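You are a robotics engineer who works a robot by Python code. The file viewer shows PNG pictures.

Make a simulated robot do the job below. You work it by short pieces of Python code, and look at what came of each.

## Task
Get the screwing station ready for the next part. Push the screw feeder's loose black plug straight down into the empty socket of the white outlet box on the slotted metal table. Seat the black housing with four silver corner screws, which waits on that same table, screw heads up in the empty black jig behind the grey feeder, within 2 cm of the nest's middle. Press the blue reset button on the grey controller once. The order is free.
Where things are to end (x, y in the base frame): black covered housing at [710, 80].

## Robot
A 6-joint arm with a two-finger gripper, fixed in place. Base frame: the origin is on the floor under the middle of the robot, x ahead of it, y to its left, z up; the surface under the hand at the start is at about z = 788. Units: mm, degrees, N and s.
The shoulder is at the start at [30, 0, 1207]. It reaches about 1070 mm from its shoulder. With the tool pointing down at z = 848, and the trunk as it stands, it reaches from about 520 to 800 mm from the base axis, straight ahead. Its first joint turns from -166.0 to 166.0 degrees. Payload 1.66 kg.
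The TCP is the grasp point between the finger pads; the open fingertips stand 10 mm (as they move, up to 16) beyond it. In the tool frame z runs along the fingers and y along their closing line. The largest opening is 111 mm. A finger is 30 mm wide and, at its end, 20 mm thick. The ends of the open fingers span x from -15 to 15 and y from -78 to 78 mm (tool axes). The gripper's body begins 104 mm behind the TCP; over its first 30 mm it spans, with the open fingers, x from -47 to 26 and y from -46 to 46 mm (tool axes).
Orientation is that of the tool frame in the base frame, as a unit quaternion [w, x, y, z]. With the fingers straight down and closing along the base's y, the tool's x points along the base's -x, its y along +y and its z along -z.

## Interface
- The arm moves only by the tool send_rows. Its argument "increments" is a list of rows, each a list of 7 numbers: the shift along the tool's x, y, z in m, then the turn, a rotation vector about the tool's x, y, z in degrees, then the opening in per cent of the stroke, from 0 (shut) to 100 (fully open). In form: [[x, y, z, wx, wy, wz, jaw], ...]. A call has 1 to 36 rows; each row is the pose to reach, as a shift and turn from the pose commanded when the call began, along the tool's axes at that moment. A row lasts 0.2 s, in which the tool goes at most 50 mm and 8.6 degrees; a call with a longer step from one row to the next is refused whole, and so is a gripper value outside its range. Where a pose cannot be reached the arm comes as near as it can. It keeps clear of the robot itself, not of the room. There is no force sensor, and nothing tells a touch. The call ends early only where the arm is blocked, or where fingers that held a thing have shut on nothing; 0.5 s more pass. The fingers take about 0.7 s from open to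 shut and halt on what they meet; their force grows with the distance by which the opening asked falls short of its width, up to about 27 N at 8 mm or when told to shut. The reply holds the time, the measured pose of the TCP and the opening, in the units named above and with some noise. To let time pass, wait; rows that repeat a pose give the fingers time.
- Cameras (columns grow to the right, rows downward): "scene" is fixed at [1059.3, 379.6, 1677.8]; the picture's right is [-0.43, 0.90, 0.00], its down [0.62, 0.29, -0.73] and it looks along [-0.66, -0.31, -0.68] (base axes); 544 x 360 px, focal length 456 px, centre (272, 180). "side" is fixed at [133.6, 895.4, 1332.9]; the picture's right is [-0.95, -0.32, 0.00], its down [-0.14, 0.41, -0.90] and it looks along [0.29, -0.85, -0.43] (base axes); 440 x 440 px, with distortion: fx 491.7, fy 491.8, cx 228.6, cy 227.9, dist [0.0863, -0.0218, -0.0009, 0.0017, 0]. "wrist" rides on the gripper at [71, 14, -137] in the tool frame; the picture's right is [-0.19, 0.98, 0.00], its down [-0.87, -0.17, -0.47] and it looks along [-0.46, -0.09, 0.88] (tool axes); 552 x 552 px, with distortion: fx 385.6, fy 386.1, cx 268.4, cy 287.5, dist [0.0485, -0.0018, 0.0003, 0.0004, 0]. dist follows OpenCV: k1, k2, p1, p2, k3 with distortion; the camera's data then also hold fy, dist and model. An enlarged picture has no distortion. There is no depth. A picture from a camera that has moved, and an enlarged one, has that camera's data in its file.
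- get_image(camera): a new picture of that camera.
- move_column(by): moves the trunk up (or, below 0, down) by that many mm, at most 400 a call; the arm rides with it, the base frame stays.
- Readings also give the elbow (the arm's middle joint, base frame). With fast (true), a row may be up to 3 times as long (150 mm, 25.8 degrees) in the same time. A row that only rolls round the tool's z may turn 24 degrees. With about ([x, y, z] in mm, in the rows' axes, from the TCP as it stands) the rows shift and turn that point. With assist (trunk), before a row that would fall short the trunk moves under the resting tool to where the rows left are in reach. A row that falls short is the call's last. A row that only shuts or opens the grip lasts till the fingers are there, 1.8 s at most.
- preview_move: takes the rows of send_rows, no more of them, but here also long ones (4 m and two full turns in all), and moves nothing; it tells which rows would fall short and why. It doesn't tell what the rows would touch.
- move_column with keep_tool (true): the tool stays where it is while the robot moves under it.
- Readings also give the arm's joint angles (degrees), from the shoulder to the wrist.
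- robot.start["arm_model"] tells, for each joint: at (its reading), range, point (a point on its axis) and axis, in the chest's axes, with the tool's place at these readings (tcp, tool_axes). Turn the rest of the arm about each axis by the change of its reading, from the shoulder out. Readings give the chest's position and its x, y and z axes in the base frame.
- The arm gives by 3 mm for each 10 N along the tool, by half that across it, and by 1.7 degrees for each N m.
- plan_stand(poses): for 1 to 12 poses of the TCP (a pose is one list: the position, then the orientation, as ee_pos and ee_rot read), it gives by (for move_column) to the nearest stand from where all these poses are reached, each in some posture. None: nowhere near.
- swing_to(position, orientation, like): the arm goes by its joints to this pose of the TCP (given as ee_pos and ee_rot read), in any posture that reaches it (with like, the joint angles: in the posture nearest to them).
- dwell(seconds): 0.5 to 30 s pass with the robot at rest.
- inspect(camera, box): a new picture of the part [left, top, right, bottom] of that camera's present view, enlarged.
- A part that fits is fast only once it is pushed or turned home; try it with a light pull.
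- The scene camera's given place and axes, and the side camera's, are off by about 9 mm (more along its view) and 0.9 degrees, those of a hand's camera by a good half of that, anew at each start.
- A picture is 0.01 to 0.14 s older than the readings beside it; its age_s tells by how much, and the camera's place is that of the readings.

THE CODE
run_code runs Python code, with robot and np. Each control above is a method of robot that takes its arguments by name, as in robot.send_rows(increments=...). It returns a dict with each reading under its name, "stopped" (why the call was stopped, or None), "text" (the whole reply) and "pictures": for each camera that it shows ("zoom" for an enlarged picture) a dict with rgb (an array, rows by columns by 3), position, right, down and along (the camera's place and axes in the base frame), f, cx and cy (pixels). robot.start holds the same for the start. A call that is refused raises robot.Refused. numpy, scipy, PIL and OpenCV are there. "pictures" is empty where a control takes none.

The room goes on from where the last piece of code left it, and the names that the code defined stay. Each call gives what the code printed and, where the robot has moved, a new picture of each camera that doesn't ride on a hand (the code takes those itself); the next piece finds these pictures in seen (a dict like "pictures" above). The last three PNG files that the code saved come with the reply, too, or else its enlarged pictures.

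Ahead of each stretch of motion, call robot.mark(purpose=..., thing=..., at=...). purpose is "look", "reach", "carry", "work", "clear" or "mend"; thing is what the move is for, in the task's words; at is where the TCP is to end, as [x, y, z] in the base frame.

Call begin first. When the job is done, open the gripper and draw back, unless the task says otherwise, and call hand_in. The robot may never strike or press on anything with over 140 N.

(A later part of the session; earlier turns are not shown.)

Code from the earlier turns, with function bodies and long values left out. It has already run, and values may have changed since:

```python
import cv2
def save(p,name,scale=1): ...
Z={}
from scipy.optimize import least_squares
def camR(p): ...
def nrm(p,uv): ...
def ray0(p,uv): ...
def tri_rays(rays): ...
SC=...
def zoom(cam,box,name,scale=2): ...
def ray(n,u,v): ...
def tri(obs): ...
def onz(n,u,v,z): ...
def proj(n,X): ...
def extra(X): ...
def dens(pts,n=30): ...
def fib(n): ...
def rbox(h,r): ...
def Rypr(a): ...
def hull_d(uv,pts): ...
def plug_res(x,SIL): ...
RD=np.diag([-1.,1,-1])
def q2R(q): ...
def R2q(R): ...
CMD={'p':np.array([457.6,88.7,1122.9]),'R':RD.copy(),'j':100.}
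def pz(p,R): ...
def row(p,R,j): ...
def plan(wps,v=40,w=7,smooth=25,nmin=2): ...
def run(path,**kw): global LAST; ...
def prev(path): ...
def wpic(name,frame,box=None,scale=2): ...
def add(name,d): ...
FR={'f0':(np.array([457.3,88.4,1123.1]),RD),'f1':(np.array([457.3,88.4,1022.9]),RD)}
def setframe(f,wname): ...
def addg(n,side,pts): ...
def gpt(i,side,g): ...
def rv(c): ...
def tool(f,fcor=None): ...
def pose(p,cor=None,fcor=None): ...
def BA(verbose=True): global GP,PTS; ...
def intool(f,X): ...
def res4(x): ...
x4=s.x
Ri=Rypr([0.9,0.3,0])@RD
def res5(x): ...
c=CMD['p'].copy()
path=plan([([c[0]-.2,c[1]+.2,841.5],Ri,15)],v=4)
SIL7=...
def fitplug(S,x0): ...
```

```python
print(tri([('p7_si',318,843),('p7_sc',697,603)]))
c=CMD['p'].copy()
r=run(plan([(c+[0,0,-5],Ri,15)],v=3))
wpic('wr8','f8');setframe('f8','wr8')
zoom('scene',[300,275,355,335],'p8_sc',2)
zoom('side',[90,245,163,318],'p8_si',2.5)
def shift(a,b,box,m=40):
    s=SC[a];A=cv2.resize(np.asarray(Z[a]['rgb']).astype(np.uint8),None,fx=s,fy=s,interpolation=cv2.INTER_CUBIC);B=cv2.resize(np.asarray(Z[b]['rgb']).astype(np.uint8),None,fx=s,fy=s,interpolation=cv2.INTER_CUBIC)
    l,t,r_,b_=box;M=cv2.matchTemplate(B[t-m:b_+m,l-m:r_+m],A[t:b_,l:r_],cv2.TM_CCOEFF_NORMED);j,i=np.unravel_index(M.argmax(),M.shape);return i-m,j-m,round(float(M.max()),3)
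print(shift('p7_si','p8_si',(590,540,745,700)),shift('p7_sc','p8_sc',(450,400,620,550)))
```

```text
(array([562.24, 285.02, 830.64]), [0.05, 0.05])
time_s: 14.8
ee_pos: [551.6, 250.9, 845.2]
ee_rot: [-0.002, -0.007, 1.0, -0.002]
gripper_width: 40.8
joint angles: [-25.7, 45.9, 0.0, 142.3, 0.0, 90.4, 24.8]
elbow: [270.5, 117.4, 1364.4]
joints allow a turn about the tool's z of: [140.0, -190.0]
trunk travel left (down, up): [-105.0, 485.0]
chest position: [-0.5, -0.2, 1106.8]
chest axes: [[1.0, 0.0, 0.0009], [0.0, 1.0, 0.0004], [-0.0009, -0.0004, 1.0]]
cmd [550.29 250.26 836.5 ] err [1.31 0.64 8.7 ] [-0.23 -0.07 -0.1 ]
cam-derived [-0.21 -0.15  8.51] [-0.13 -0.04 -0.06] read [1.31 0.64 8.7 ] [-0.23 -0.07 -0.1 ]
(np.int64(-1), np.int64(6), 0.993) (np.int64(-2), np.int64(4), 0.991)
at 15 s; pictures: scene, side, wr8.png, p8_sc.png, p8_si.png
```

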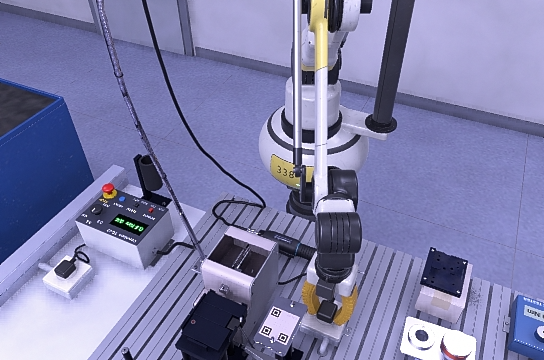

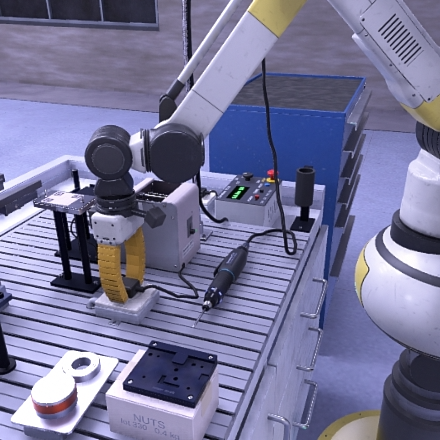

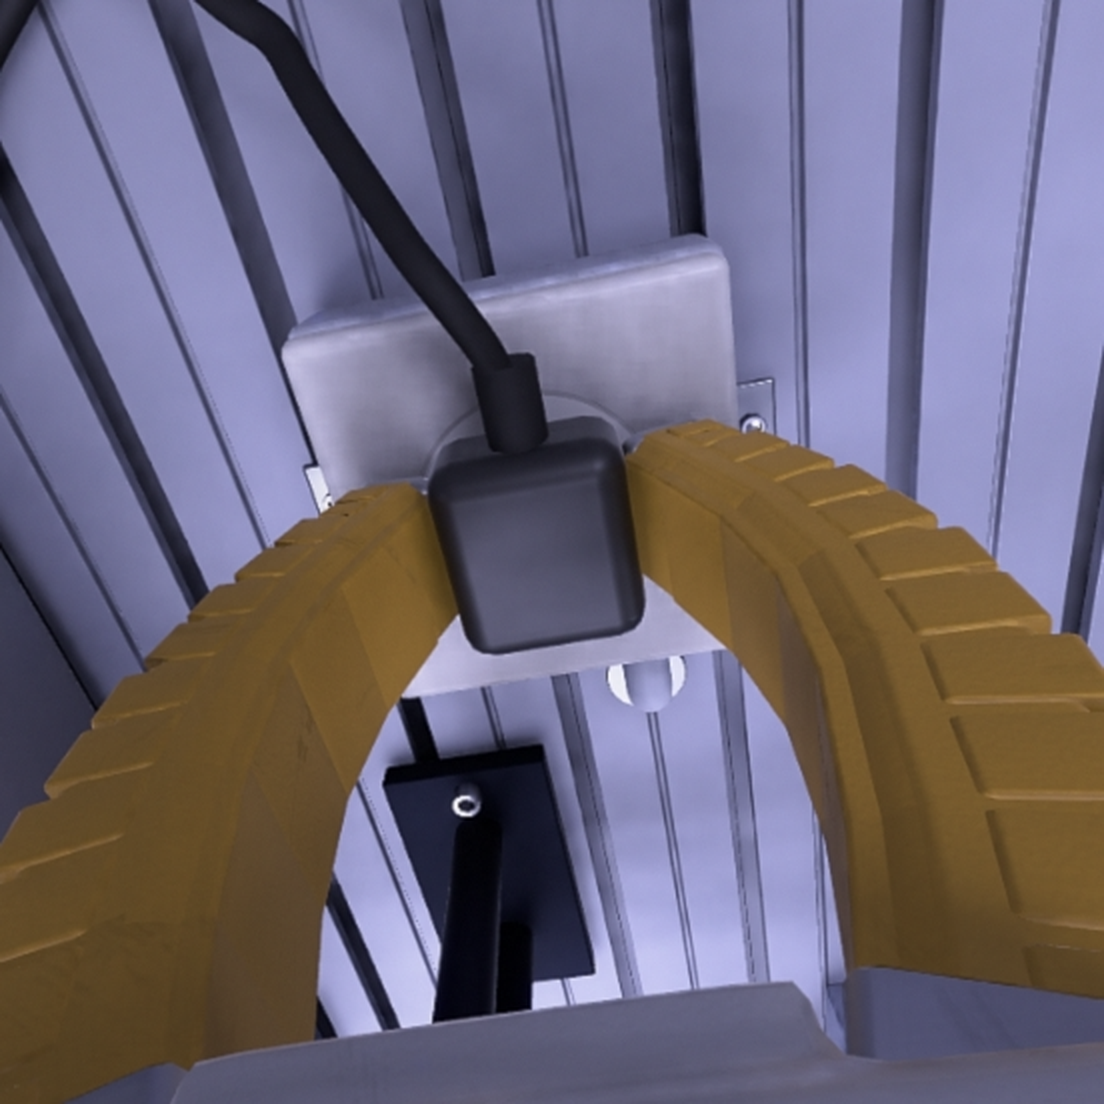

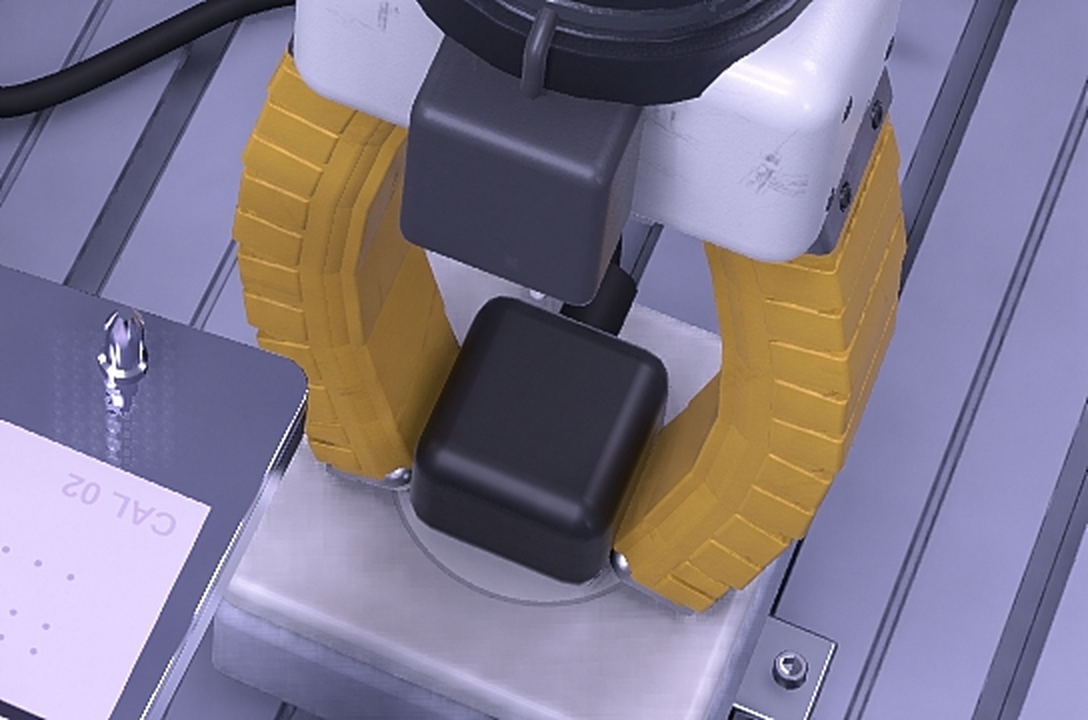

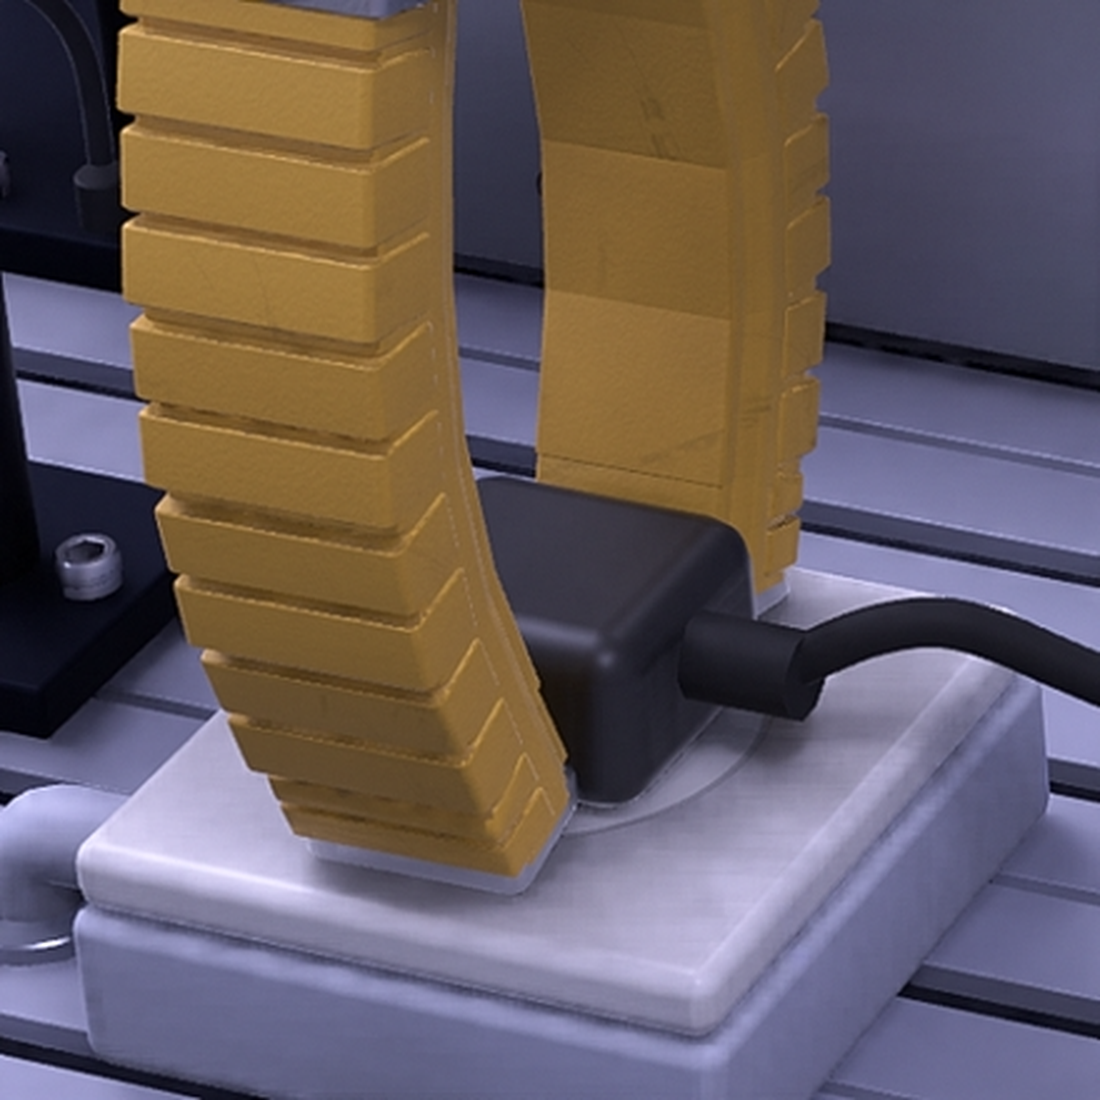

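```python
c=CMD['p'].copy()
robot.mark(purpose='work',thing="screw feeder's black plug",at=[550,250,851])
r=run(plan([([c[0],c[1],851.0],Ri,15)],v=6))
wpic('wr9','f9');setframe('f9','wr9')
zoom('scene',[300,275,355,335],'p9_sc',2)
zoom('side',[90,245,163,318],'p9_si',2.5)
print(shift('p7_si','p9_si',(590,540,745,700)),shift('p7_sc','p9_sc',(450,400,620,550)))
```

```text
time_s: 16.2
ee_pos: [551.7, 250.3, 850.2]
ee_rot: [-0.002, -0.007, 1.0, -0.001]
gripper_width: 30.9
joint angles: [-25.6, 45.0, 0.0, 141.8, 0.0, 90.3, 24.8]
elbow: [267.4, 113.4, 1370.6]
joints allow a turn about the tool's z of: [140.0, -190.0]
trunk travel left (down, up): [-105.0, 485.0]
chest position: [1.0, -0.5, 1105.9]
chest axes: [[1.0, 0.0, -0.0005], [0.0, 1.0, -0.0003], [0.0005, 0.0003, 1.0]]
cmd [550.29 250.26 851.  ] err [ 1.41  0.04 -0.8 ] [-0.11 -0.07 -0.1 ]
cam-derived [-0.03 -0.38 -1.3 ] [-0.09 -0.12 -0.09] read [ 1.41  0.04 -0.8 ] [-0.11 -0.07 -0.1 ]
(np.int64(-2), np.int64(6), 0.981) (np.int64(-3), np.int64(4), 0.966)
at 16 s; pictures: scene, side, wr9.png, p9_sc.png, p9_si.png
```

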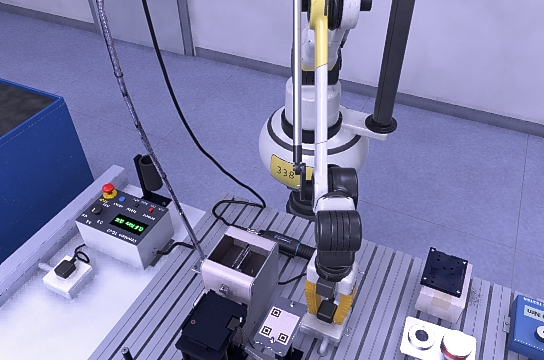

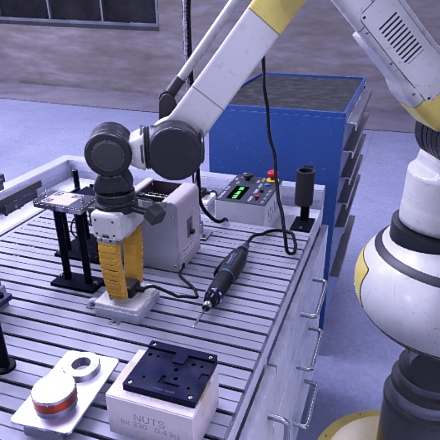

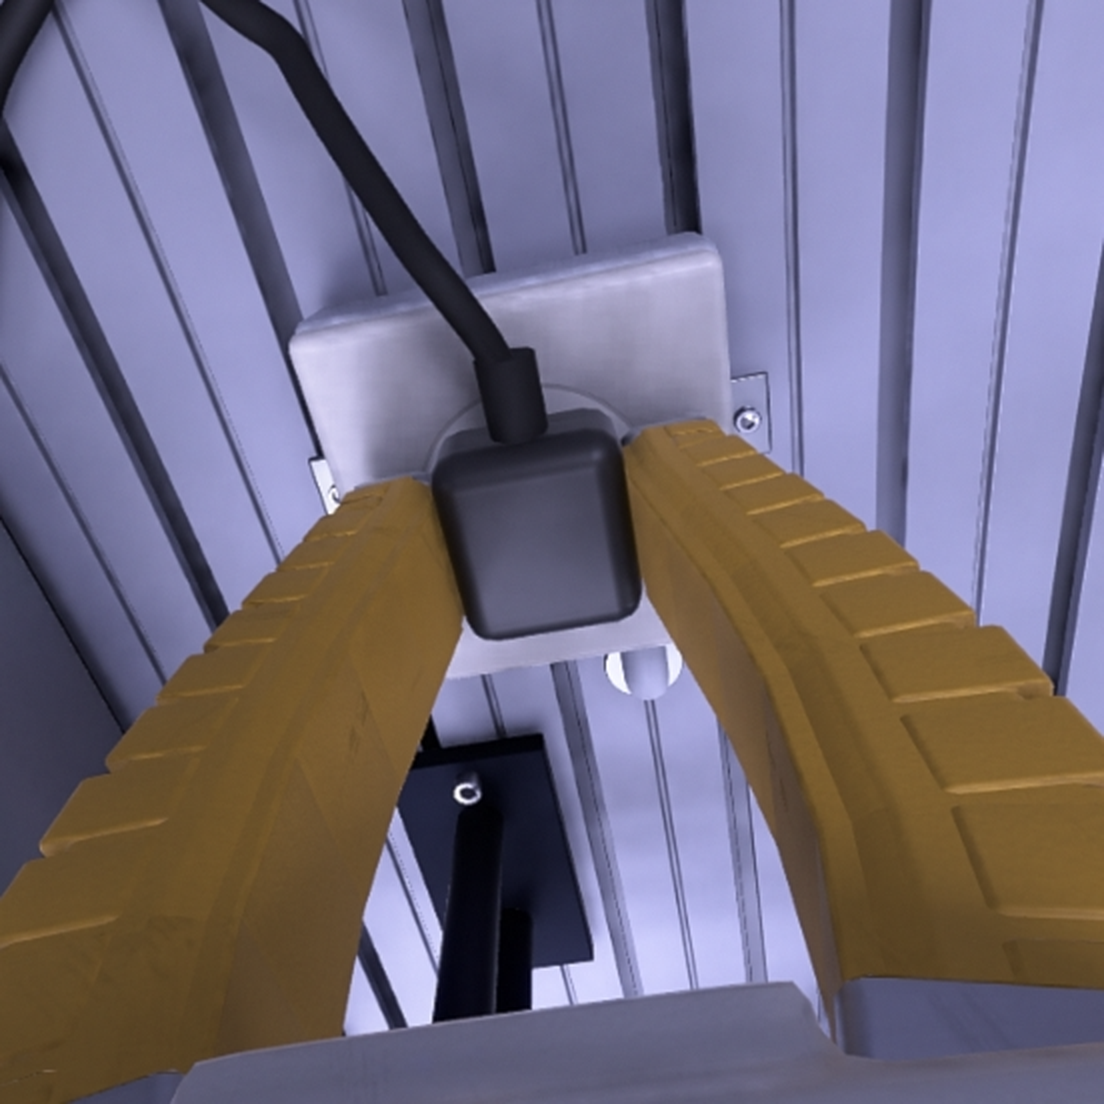

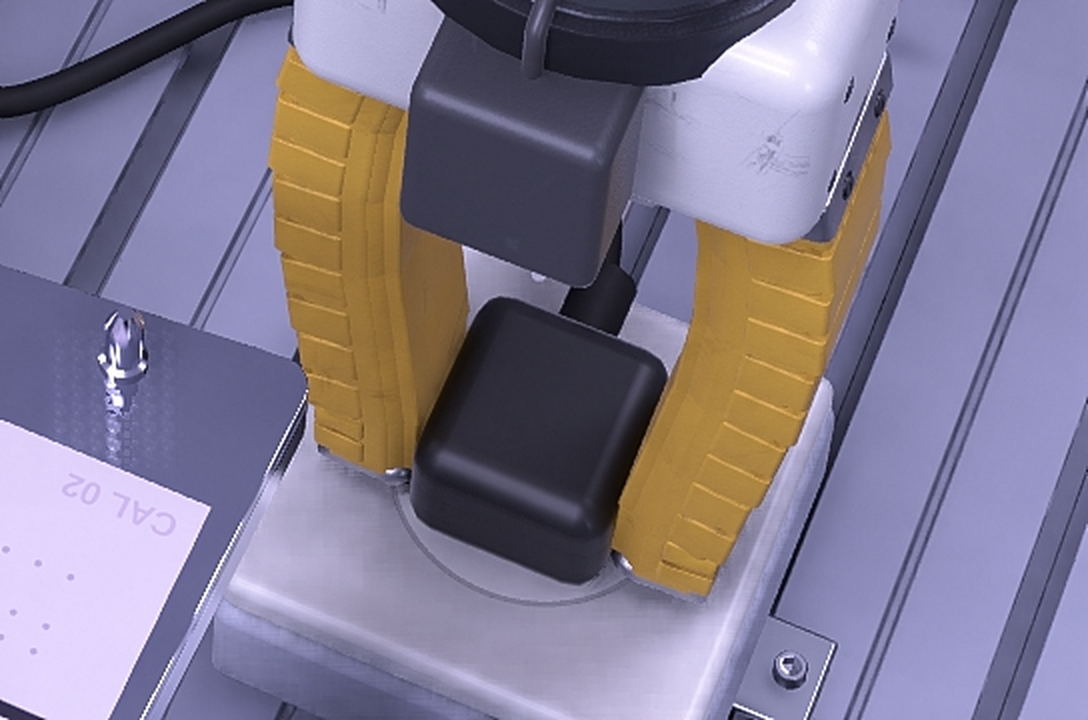

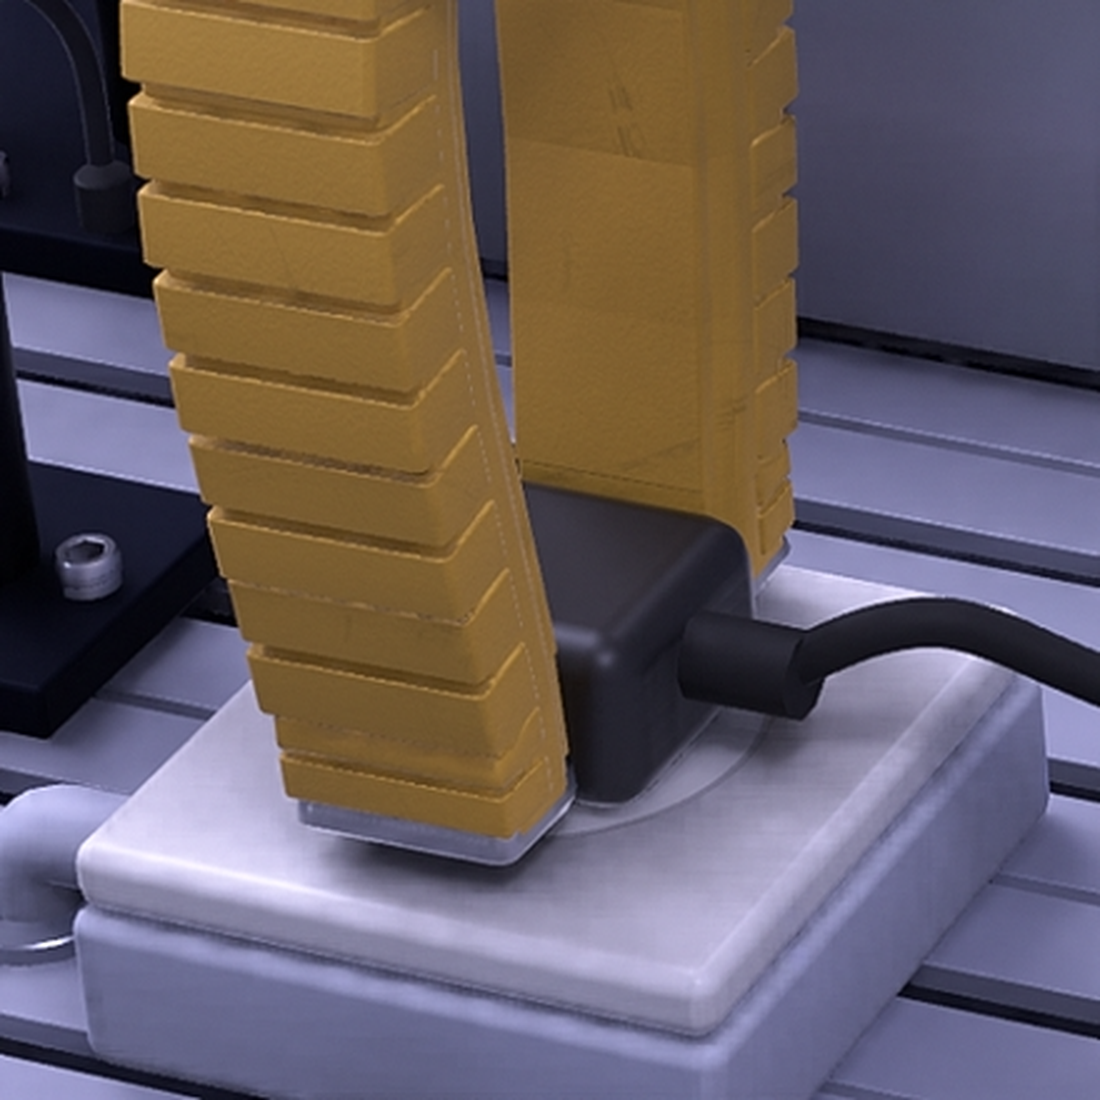

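```python
def bright(name,g=0.55):
    a=np.asarray(Z[name]['rgb']).astype(float)/255
    save({'rgb':(a**g*255)},name+'.png',SC[name])
zoom('scene',[415,242,475,302],'h2_sc',2);bright('h2_sc')
zoom('side',[115,335,188,408],'h2_si',2.5);bright('h2_si')
zoom('side',[152,340,225,413],'h3_si',2.5);bright('h3_si')
```

```text
at 16 s; pictures: h2_sc.png, h2_si.png, h3_si.png
```

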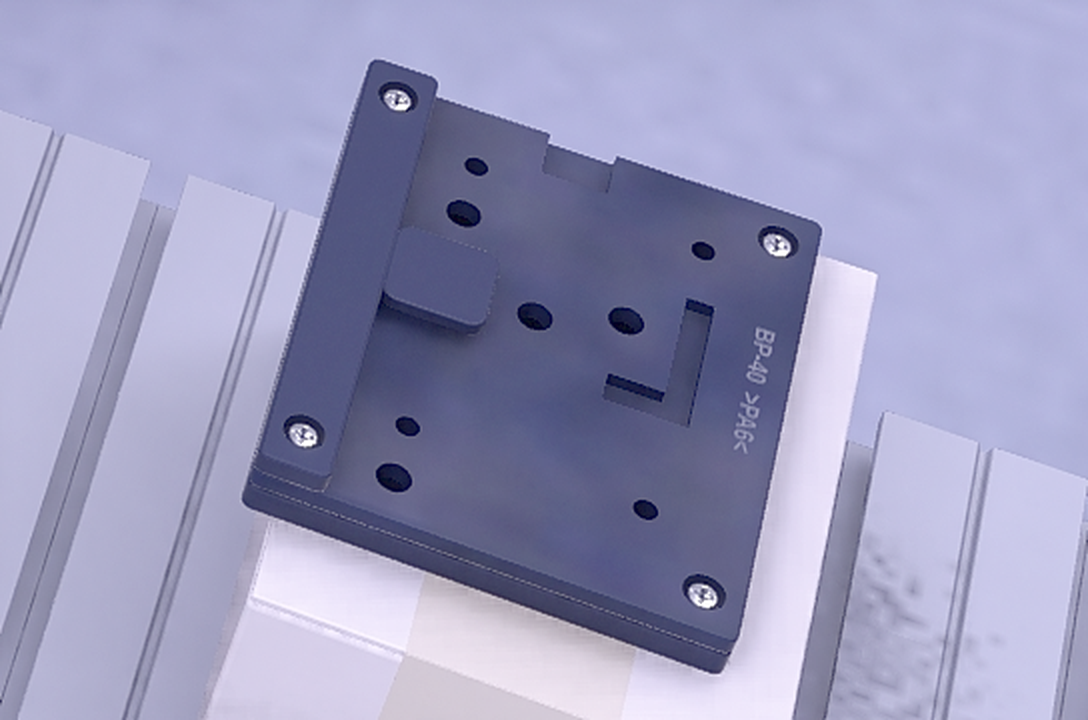

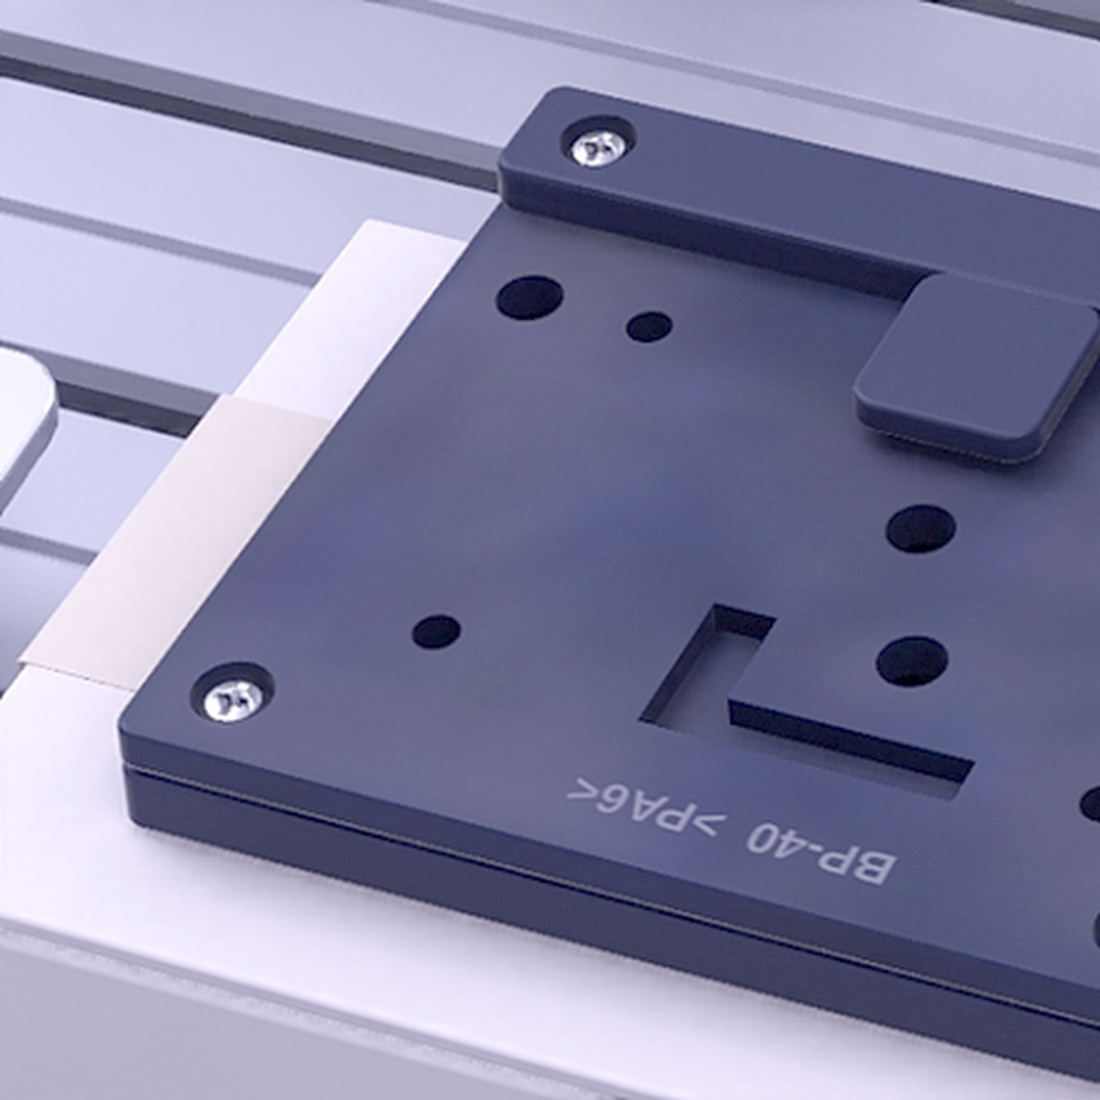

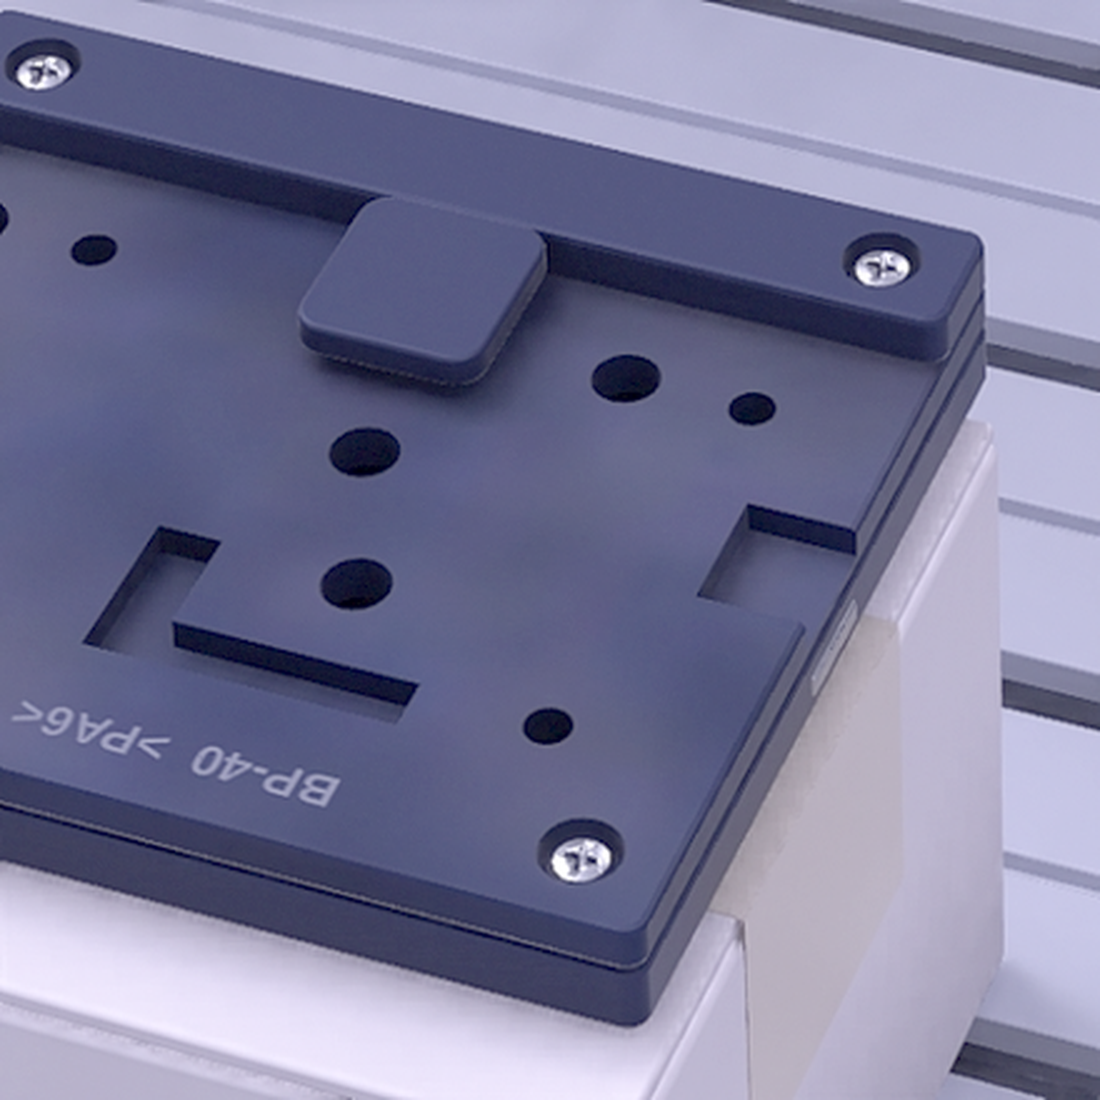

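```python
add('h2_sc',{'hs1':(397,100),'hs2':(776,245),'hs3':(702,595),'hs4':(302,434),'ha':(476,166.5),'hb':(464,213),'hc':(703,251),'hd':(535,316.5),'he':(626,320.5),'hf':(408,426),'hg':(394,478),'hh':(645.5,509.5)})
add('h2_si',{'hs4':(598,148),'hs3':(232,702),'hg':(530,297.5),'hf':(649,327),'hd':(921,528.5),'he':(912,661),'hh':(437,632)})
add('h3_si',{'hs4':(43,72),'hs1':(882,267),'hs2':(581,860),'hf':(94,250),'hb':(626,378),'ha':(752,408.5),'hd':(365,452),'he':(356,584),'hc':(548,726)})
for f in ['f6','f7','f8','f9']: FR.pop(f)
BA(['hs1','hs2','hs3','hs4','ha','hb','hc','hd','he','hf','hg','hh'])
zt=np.mean([PTS[k][2] for k in ['ha','hb','hc','hd','he','hf','hg','hh']]);print('top',zt)
print('carton',tri([('h2_sc',250,598),('h2_si',368,221)]),tri([('h_sc',594,495),('h_si',42,518)]),tri([('h_sc',650,203),('h_si',626,684)]))
def onp(n,u,v,ax,val):
    o,d=ray(n,u,v);return o+d*(val-o[ax])/d[ax]
print('-x edge',onz('h2_sc',470,108,zt),onz('h2_sc',780,209,zt))
print('+x edge',onz('h2_si',462,241,zt),onz('h2_si',135,690,zt))
print('+y edge',onz('h2_sc',816,256,zt),onz('h2_sc',747,600,zt))
print('-y edge',onz('h3_si',100,31,zt+4.7),onz('h3_si',900,214,zt+4.7),onz('h2_sc',360,90,zt+4.7))
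yy=onz('h2_sc',816,256,zt)[1]
print('bottom',onp('h3_si',300,944,1,yy),onp('h2_si',400,897,1,yy))
JO={
'wall-y far top':[('jig_sc',209,341),('jig_si',267,117),('jig_wr',195,711)],
'wall-y near top':[('jig_sc',349,139),('jig_si',462,142),('jig_wr',98,358)],
'floor notch near':[('jig_sc',514,268),('jig_wr',548,340)],
'floor notch far':[('jig_sc',468,345),('jig_wr',572,474)],
'floor +y far':[('jig_sc',428,480),('jig_wr',674,647)],
'floor +y notchnear':[('jig_sc',559,290),('jig_wr',651,321)],
'seam1 -y':[('jig_sc',333,188),('jig_si',421,150),('jig_wr',133,406)],
'seam2 -y':[('jig_sc',282,262),('jig_si',348,141),('jig_wr',178,537)],
'far wall -y top':[('jig_sc',243,409),('jig_si',205,133),('jig_wr',334,745)],
'near tab -y':[('jig_sc',409,127),('jig_wr',178,274)],
'+y wall far':[('jig_sc',496,411),('jig_wr',709,545)]}
for nm,o in JO.items(): print(nm,*tri(o))
zoom('scene',[175,285,250,358],'j2_sc',2);bright('j2_sc',.45)
zoom('side',[62,165,135,238],'j2_si',2.5);bright('j2_si',.45)
bright('jig_wr',.45)
```

```text
cost 50.19894099476428 GP [  15.37   43.54 -143.42 -119.29] [0.06 0.23 1.92 1.92]
scene [-2.73 -4.76 -9.05  0.66 -0.71 -0.06] +- [2.06 2.01 2.13 0.1  0.14 0.1 ]
side [-1.18  3.3  -2.17 -0.67 -0.29 -0.16] +- [2.12 1.98 1.67 0.11 0.15 0.08]
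wrist [-0.21  3.28  9.84 -0.15 -0.16  0.79] +- [0.46 1.01 1.7  0.11 0.11 0.14]
f0 [ 0.14 -0.45 -0.54  0.02 -0.01 -0.02]
f1 [-0.03 -0.28  0.09  0.04 -0.01 -0.01]
f2 [ 0.    0.36 -0.11 -0.13  0.04 -0.08]
f3 [-0.03 -0.31  0.26 -0.03 -0.02  0.07]
f4 [-0.15  0.51 -0.25 -0.09 -0.03 -0.  ]
f5 [ 0.07  0.19  0.53  0.02 -0.03 -0.04]
g_sc [0.7 0.4 0.1 0.2]
g_si [0.2 0.6 0.1 0.3]
g1_sc [0.7 0.6 0.9 0.5]
g1_si [0.6 0.6 0.2 1.1]
g2_si [0.3 0.2 0.3 0.7]
g2_sc [0.5 0.  2.3 0.8]
g4_si [0.3 0.3 0.6 0.3]
hs1 [325.51 414.91 878.23] +- [0.63 0.77 1.86] [0.9, 0.4, 0.8, 0.7]
hs2 [325.46 484.52 873.25] +- [0.75 0.83 1.85] [0.1, 0.5, 0.4, 1.2]
hs3 [408.66 484.82 873.23] +- [0.72 0.74 1.84] [1.2, 1.2, 1.4, 1.4]
hs4 [408.67 415.08 878.1 ] +- [0.58 0.66 1.85] [0.9, 0.5, 0.5, 1.2, 0.6, 0.2]
ft1 [539.1    7.65 954.48] +- [0.69 0.58 2.11] [4.8, 2.8, 0.6, 1.0]
ha [331.5  431.49 874.17] +- [0.65 0.78 1.86] [0.2, 0.1]
hb [343.46 431.58 874.25] +- [0.65 0.76 1.86] [0.0, 0.0]
hc [333.46 472.57 874.23] +- [0.72 0.81 1.85] [0.2, 0.1]
hd [361.47 447.6  874.19] +- [0.66 0.75 1.85] [0.6, 0.3, 0.1]
he [355.48 462.64 874.23] +- [0.69 0.77 1.85] [0.2, 0.2, 0.2]
hf [395.53 431.74 874.2 ] +- [0.62 0.69 1.85] [0.1, 0.3, 0.4]
hg [407.59 431.67 874.12] +- [0.62 0.68 1.86] [0.7, 0.3]
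hh [395.48 472.74 874.23] +- [0.7  0.74 1.84] [0.1, 0.1]
top 874.2021197583381
carton (array([434.23, 414.78, 862.15]), [0.08, 0.08]) (array([433.96, 503.82, 862.13]), [0.08, 0.08]) (array([314.62, 503.85, 861.79]), [0.51, 0.51])
-x edge [318.09 427.87 874.2 ] [317.55 483.77 874.2 ]
+x edge [416.99 426.8  874.2 ] [416.54 487.25 874.2 ]
+y edge [325.78 491.35 874.2 ] [406.98 491.71 874.2 ]
-y edge [405.77 409.   878.9 ] [326.16 408.5  878.9 ] [326.88 408.26 878.9 ]
bottom [348.11 491.35 862.96] [390.15 491.35 863.05]
wall-y far top [750.39  39.42 935.45] [0.36, 0.55, 0.43]
wall-y near top [670.79  39.23 935.43] [0.4, 0.83, 0.62]
floor notch near [686.5  108.37 930.84] [0.12, 0.12]
floor notch far [715.31 108.58 930.81] [0.2, 0.2]
floor +y far [757.73 120.18 931.04] [0.13, 0.13]
floor +y notchnear [686.74 124.52 930.09] [0.04, 0.04]
seam1 -y [686.06  41.99 931.01] [0.66, 0.63, 0.21]
seam2 -y [715.55  42.8  931.1 ] [0.45, 0.48, 0.59]
far wall -y top [763.65  60.52 935.02] [0.28, 0.74, 0.6]
near tab -y [658.55  54.42 934.61] [0.2, 0.2]
+y wall far [731.88 128.23 934.35] [0.05, 0.05]
at 16 s; pictures: j2_sc.png, j2_si.png, jig_wr.png
```

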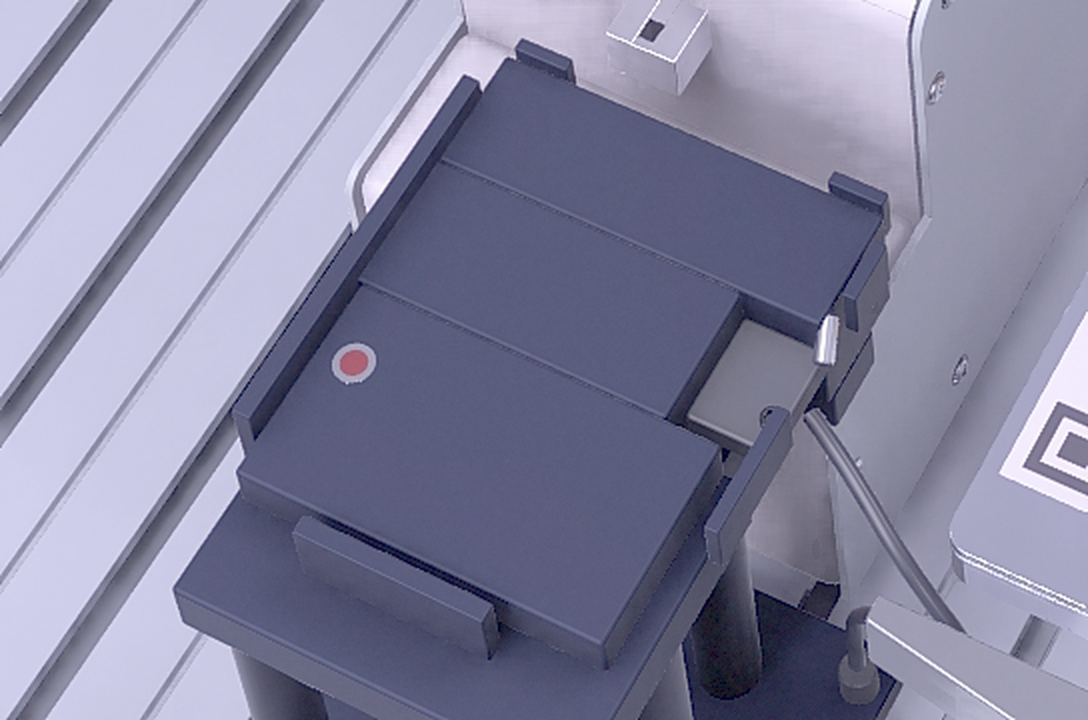

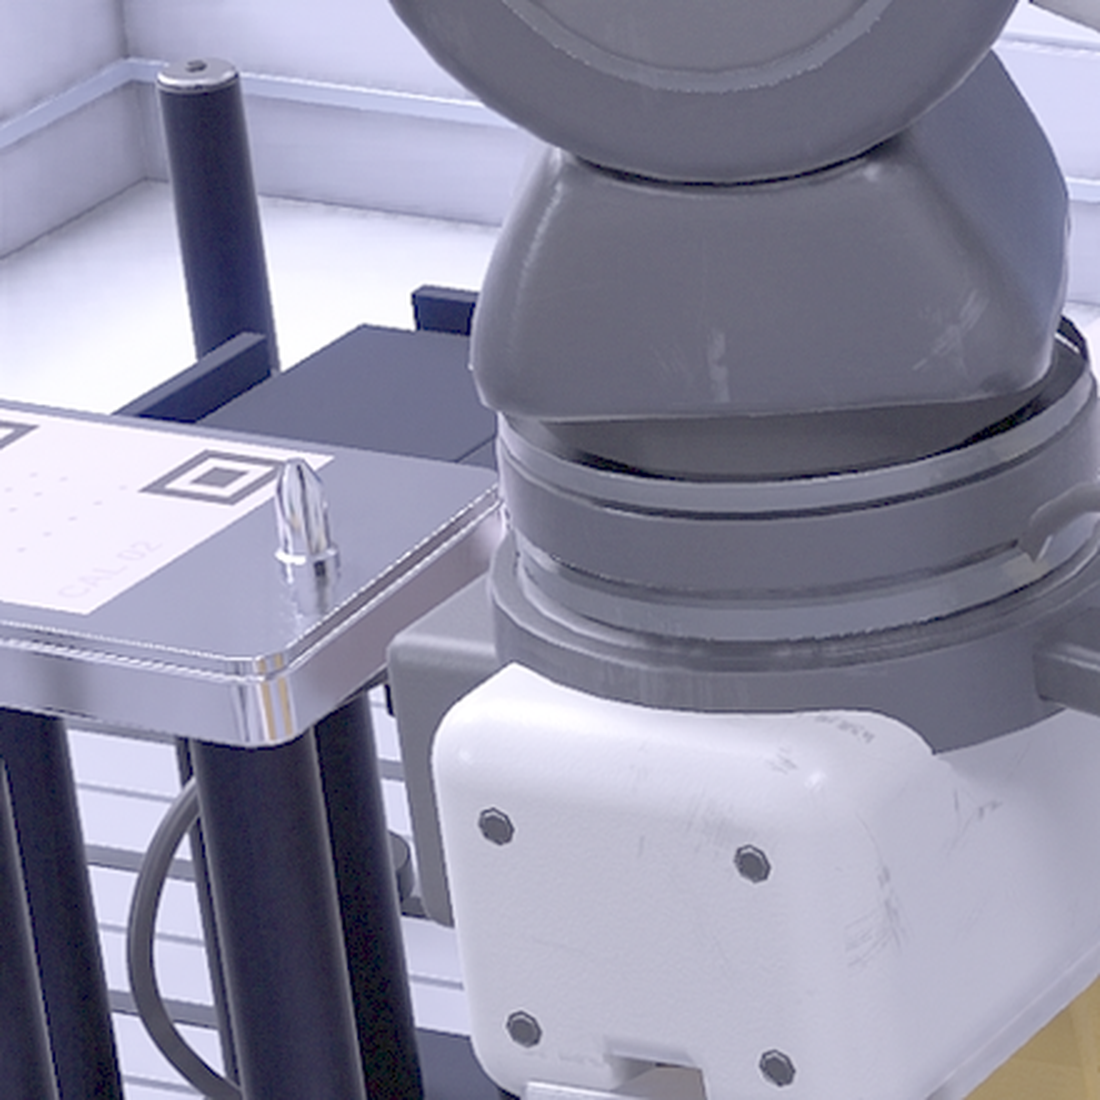

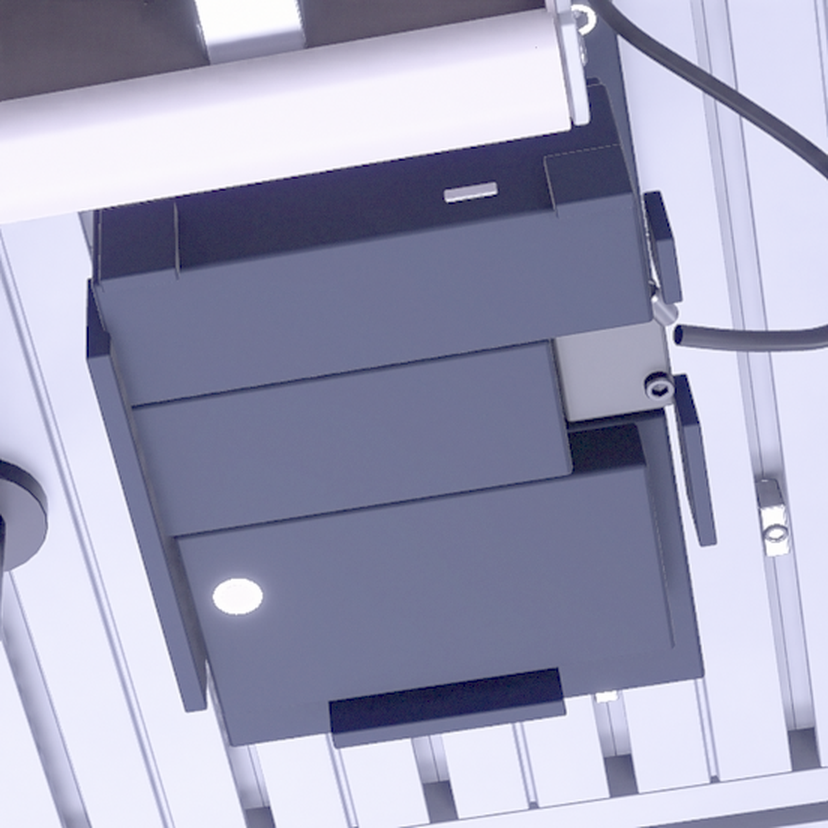

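```python
print('dot',onz('j2_sc',353.5,363,931),PTS['dot'])
for nm,pp in {'-y in':[(478,82),(247,419)],'-y out':[(465,76),(233,410)],'+y in':[(774,407),(705,528),(878,243),(843,292)],'+y out':[(789,413),(720,535)],'far in':[(304,516),(495,604)],'near in':[(517,49),(567,70),(829,183),(883,204)]}.items():
    print(nm,[onz('j2_sc',u,v,935.7) for u,v in pp])
print('floor',[onz('j2_sc',u,v,931) for u,v in [(238,472),(603,643),(508,58),(700,135),(880,222),(252,441),(360,281)]])
print('lever',tri([('j2_sc',832,319),('jig_wr',670,318)]), tri([('j2_sc',826,360),('jig_wr',668,316)]))
print('wall ht',onp('j2_si',414,293,1,42.2),onp('j2_si',416,330,1,42.2),onp('j2_si',360,325,1,42.5))
print('cal plate',[onz('j2_sc',u,v,976.5) for u,v in [(952,525),(1085,272)]],onz('p4_sc',305,385,976.5),onz('p_sc',50,670,976.5))
print('cal pin',tri([('p4_sc',127,312),('j2_si',297,460)]))
print('clamp tip', [onz('j2_sc',872,600,z) for z in (900,950,1000,1050)], proj('si0',np.array([onz('j2_sc',872,600,z) for z in (900,950,1000,1050)])))
zoom('side',[0,150,100,260],'k_si',2)
zoom('scene',[200,300,300,360],'k_sc',2)
```

```text
dot [730.67  50.33 931.  ] [730.75  50.5  931.01]
-y in [array([671.06,  40.94, 935.7 ]), array([750.76,  40.99, 935.7 ])]
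-y out [array([670.99,  37.92, 935.7 ]), array([750.36,  37.65, 935.7 ])]
+y in [array([706.95, 126.97, 935.7 ]), array([733.16, 127.43, 935.7 ]), array([668.72, 128.1 , 935.7 ]), array([680.7 , 127.09, 935.7 ])]
+y out [array([706.82, 130.04, 935.7 ]), array([733.17, 130.52, 935.7 ])]
far in [array([762.34,  61.1 , 935.7 ]), array([761.82, 101.04, 935.7 ])]
near in [array([661.32,  43.84, 935.7 ]), array([661.23,  55.2 , 935.7 ]), array([661.32, 113.52, 935.7 ]), array([660.91, 124.99, 935.7 ])]
floor [array([758.39,  43.4 , 931.  ]), array([757.92, 120.45, 931.  ]), array([661.35,  41.24, 931.  ]), array([660.25,  84.14, 931.  ]), array([662.09, 124.74, 931.  ]), array([752.11,  42.22, 931.  ]), array([715.66,  42.01, 931.  ])]
lever (array([684.81, 127.09, 932.34]), [0.27, 0.27]) (array([689.79, 127.72, 926.14]), [0.13, 0.13])
wall ht [748.87  42.2  936.1 ] [749.37  42.2  930.28] [758.68  42.5  929.97]
cal plate [array([732.48, 178.64, 976.5 ]), array([679.42, 177.65, 976.5 ])] [638.92 237.02 976.5 ] [735.92 234.4  976.5 ]
cal pin (array([646.99, 211.5 , 990.27]), [0.19, 0.19])
clamp tip [array([716.56, 150.64, 900.  ]), array([738.59, 165.11, 950.  ]), array([ 760.62,  179.58, 1000.  ]), array([ 782.64,  194.05, 1050.  ])] [[150.35 443.37]
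 [114.64 399.95]
 [ 76.45 353.67]
 [ 35.48 304.18]]
at 16 s; pictures: k_si.png, k_sc.png
```

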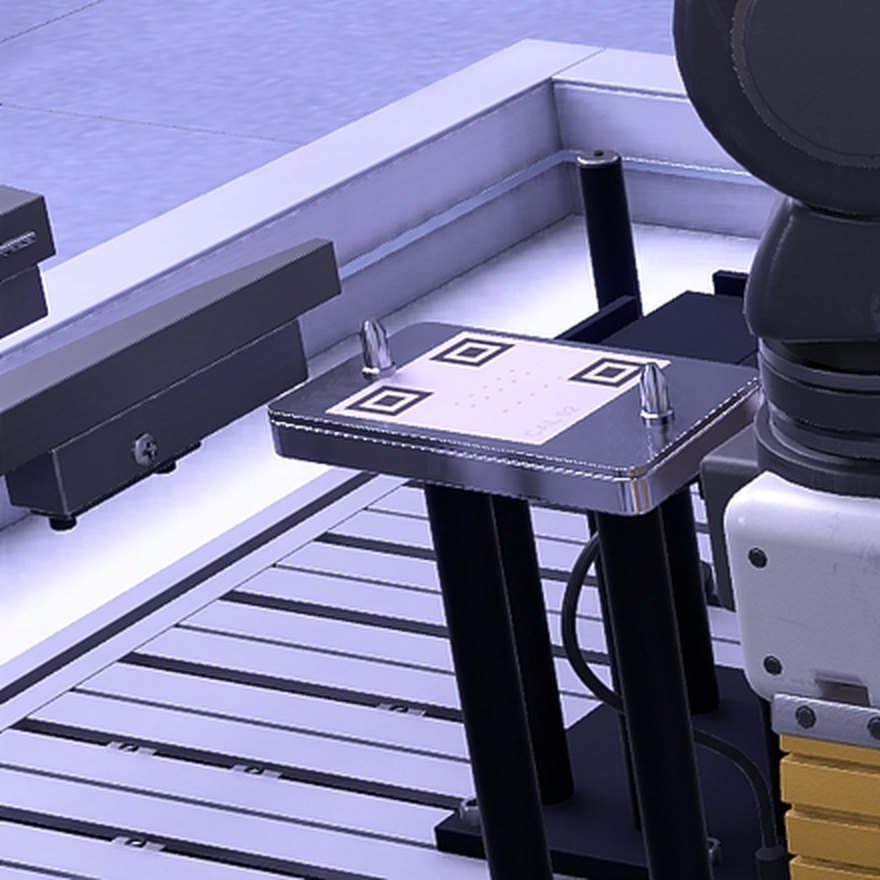

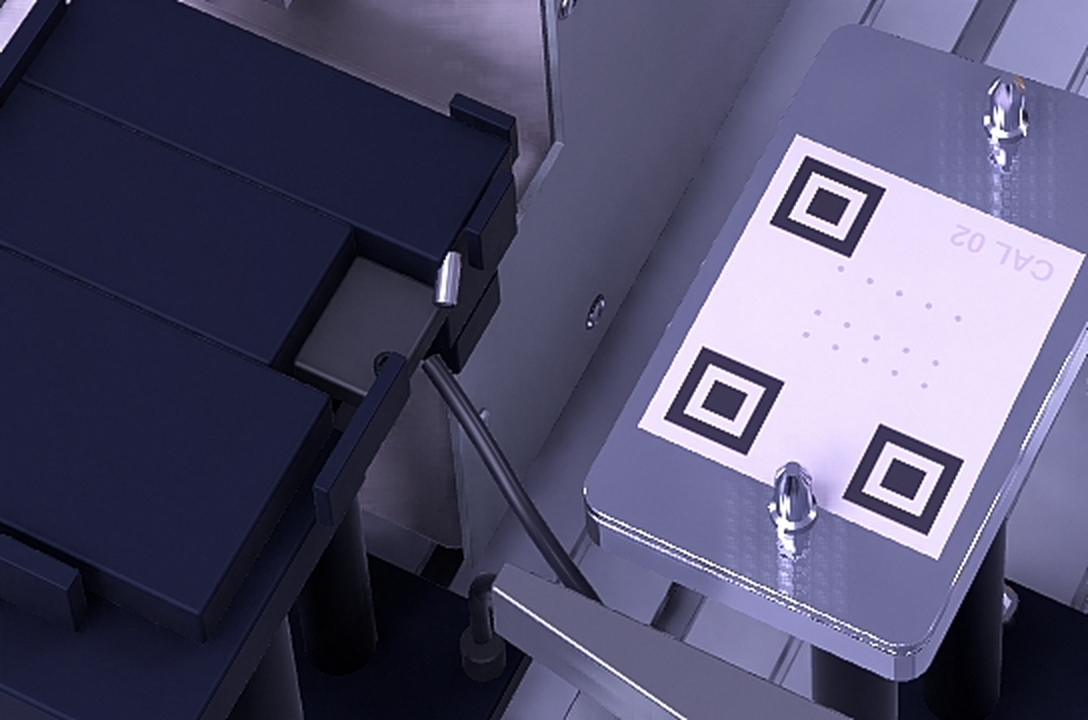

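```python
c=CMD['p'].copy()
robot.mark(purpose='clear',thing="screw feeder's black plug",at=[550,250,851])
r=run([(c+[0,0,-1],Ri,35),(c+[0,0,-1],Ri,46),(c,Ri,52)])
HC=np.array([367.15,449.95,862.2]);Rh=Rypr([0.15,0,0])@RD
robot.mark(purpose='reach',thing="black housing",at=[367,450,882])
path=plan([(c+[-3,3,75],Ri,62),(HC+[22,-24,85],Rh,92),(HC+[0,0,50],Rh,92)],v=40,smooth=20)
for a in path: print(a[0],round(a[2]))
r=run(path)
wpic('wr10','f10');setframe('f10','wr10')
zoom('scene',[300,275,355,335],'p10_sc',2)
zoom('side',[90,245,163,318],'p10_si',2.5)
```

```text
time_s: 17.7
ee_pos: [550.9, 249.0, 851.7]
ee_rot: [-0.002, -0.007, 1.0, -0.001]
gripper_width: 58.7
joint angles: [-25.5, 44.8, 0.0, 141.7, 0.0, 90.3, 24.7]
elbow: [267.7, 113.1, 1374.8]
joints allow a turn about the tool's z of: [140.0, -190.0]
trunk travel left (down, up): [-105.0, 485.0]
chest position: [-0.4, 0.4, 1107.1]
chest axes: [[1.0, 0.0, 0.0002], [0.0, 1.0, 0.0001], [-0.0002, -0.0001, 1.0]]
cmd [550.29 250.26 851.  ] err [ 0.61 -1.26  0.7 ] [-0.11 -0.07 -0.1 ]
[549.91 250.64 860.52] 53
[548.62 251.94 889.05] 57
[538.91 262.43 922.69] 63
[513.88 289.75 930.46] 68
[488.24 317.75 933.92] 73
[462.59 345.75 937.35] 78
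[436.95 373.75 940.79] 83
[411.3  401.77 943.93] 88
[386.31 429.04 937.47] 91
[371.61 445.09 919.08] 92
[367.15 449.95 912.2 ] 92
time_s: 20.4
ee_pos: [365.9, 450.4, 911.6]
ee_rot: [0.0, -0.002, 1.0, -0.001]
gripper_width: 101.4
joint angles: [-53.3, 36.2, 0.0, 135.8, 0.0, 90.0, 53.0]
elbow: [162.9, 179.1, 1408.7]
joints allow a turn about the tool's z of: [120.0, -220.0]
trunk travel left (down, up): [-105.0, 485.0]
chest position: [-0.2, 0.6, 1107.1]
chest axes: [[1.0, 0.0, 0.0], [0.0, 1.0, -0.0001], [0.0, 0.0001, 1.0]]
cmd [367.15 449.95 912.2 ] err [-1.25  0.45 -0.6 ] [-0.11 -0.    0.08]
cam-derived [-0.76  0.33 -1.71] [ 0.11 -0.01  0.1 ] read [-1.25  0.45 -0.6 ] [-0.11 -0.    0.08]
at 20 s; pictures: scene, side, wr10.png, p10_sc.png, p10_si.png
```

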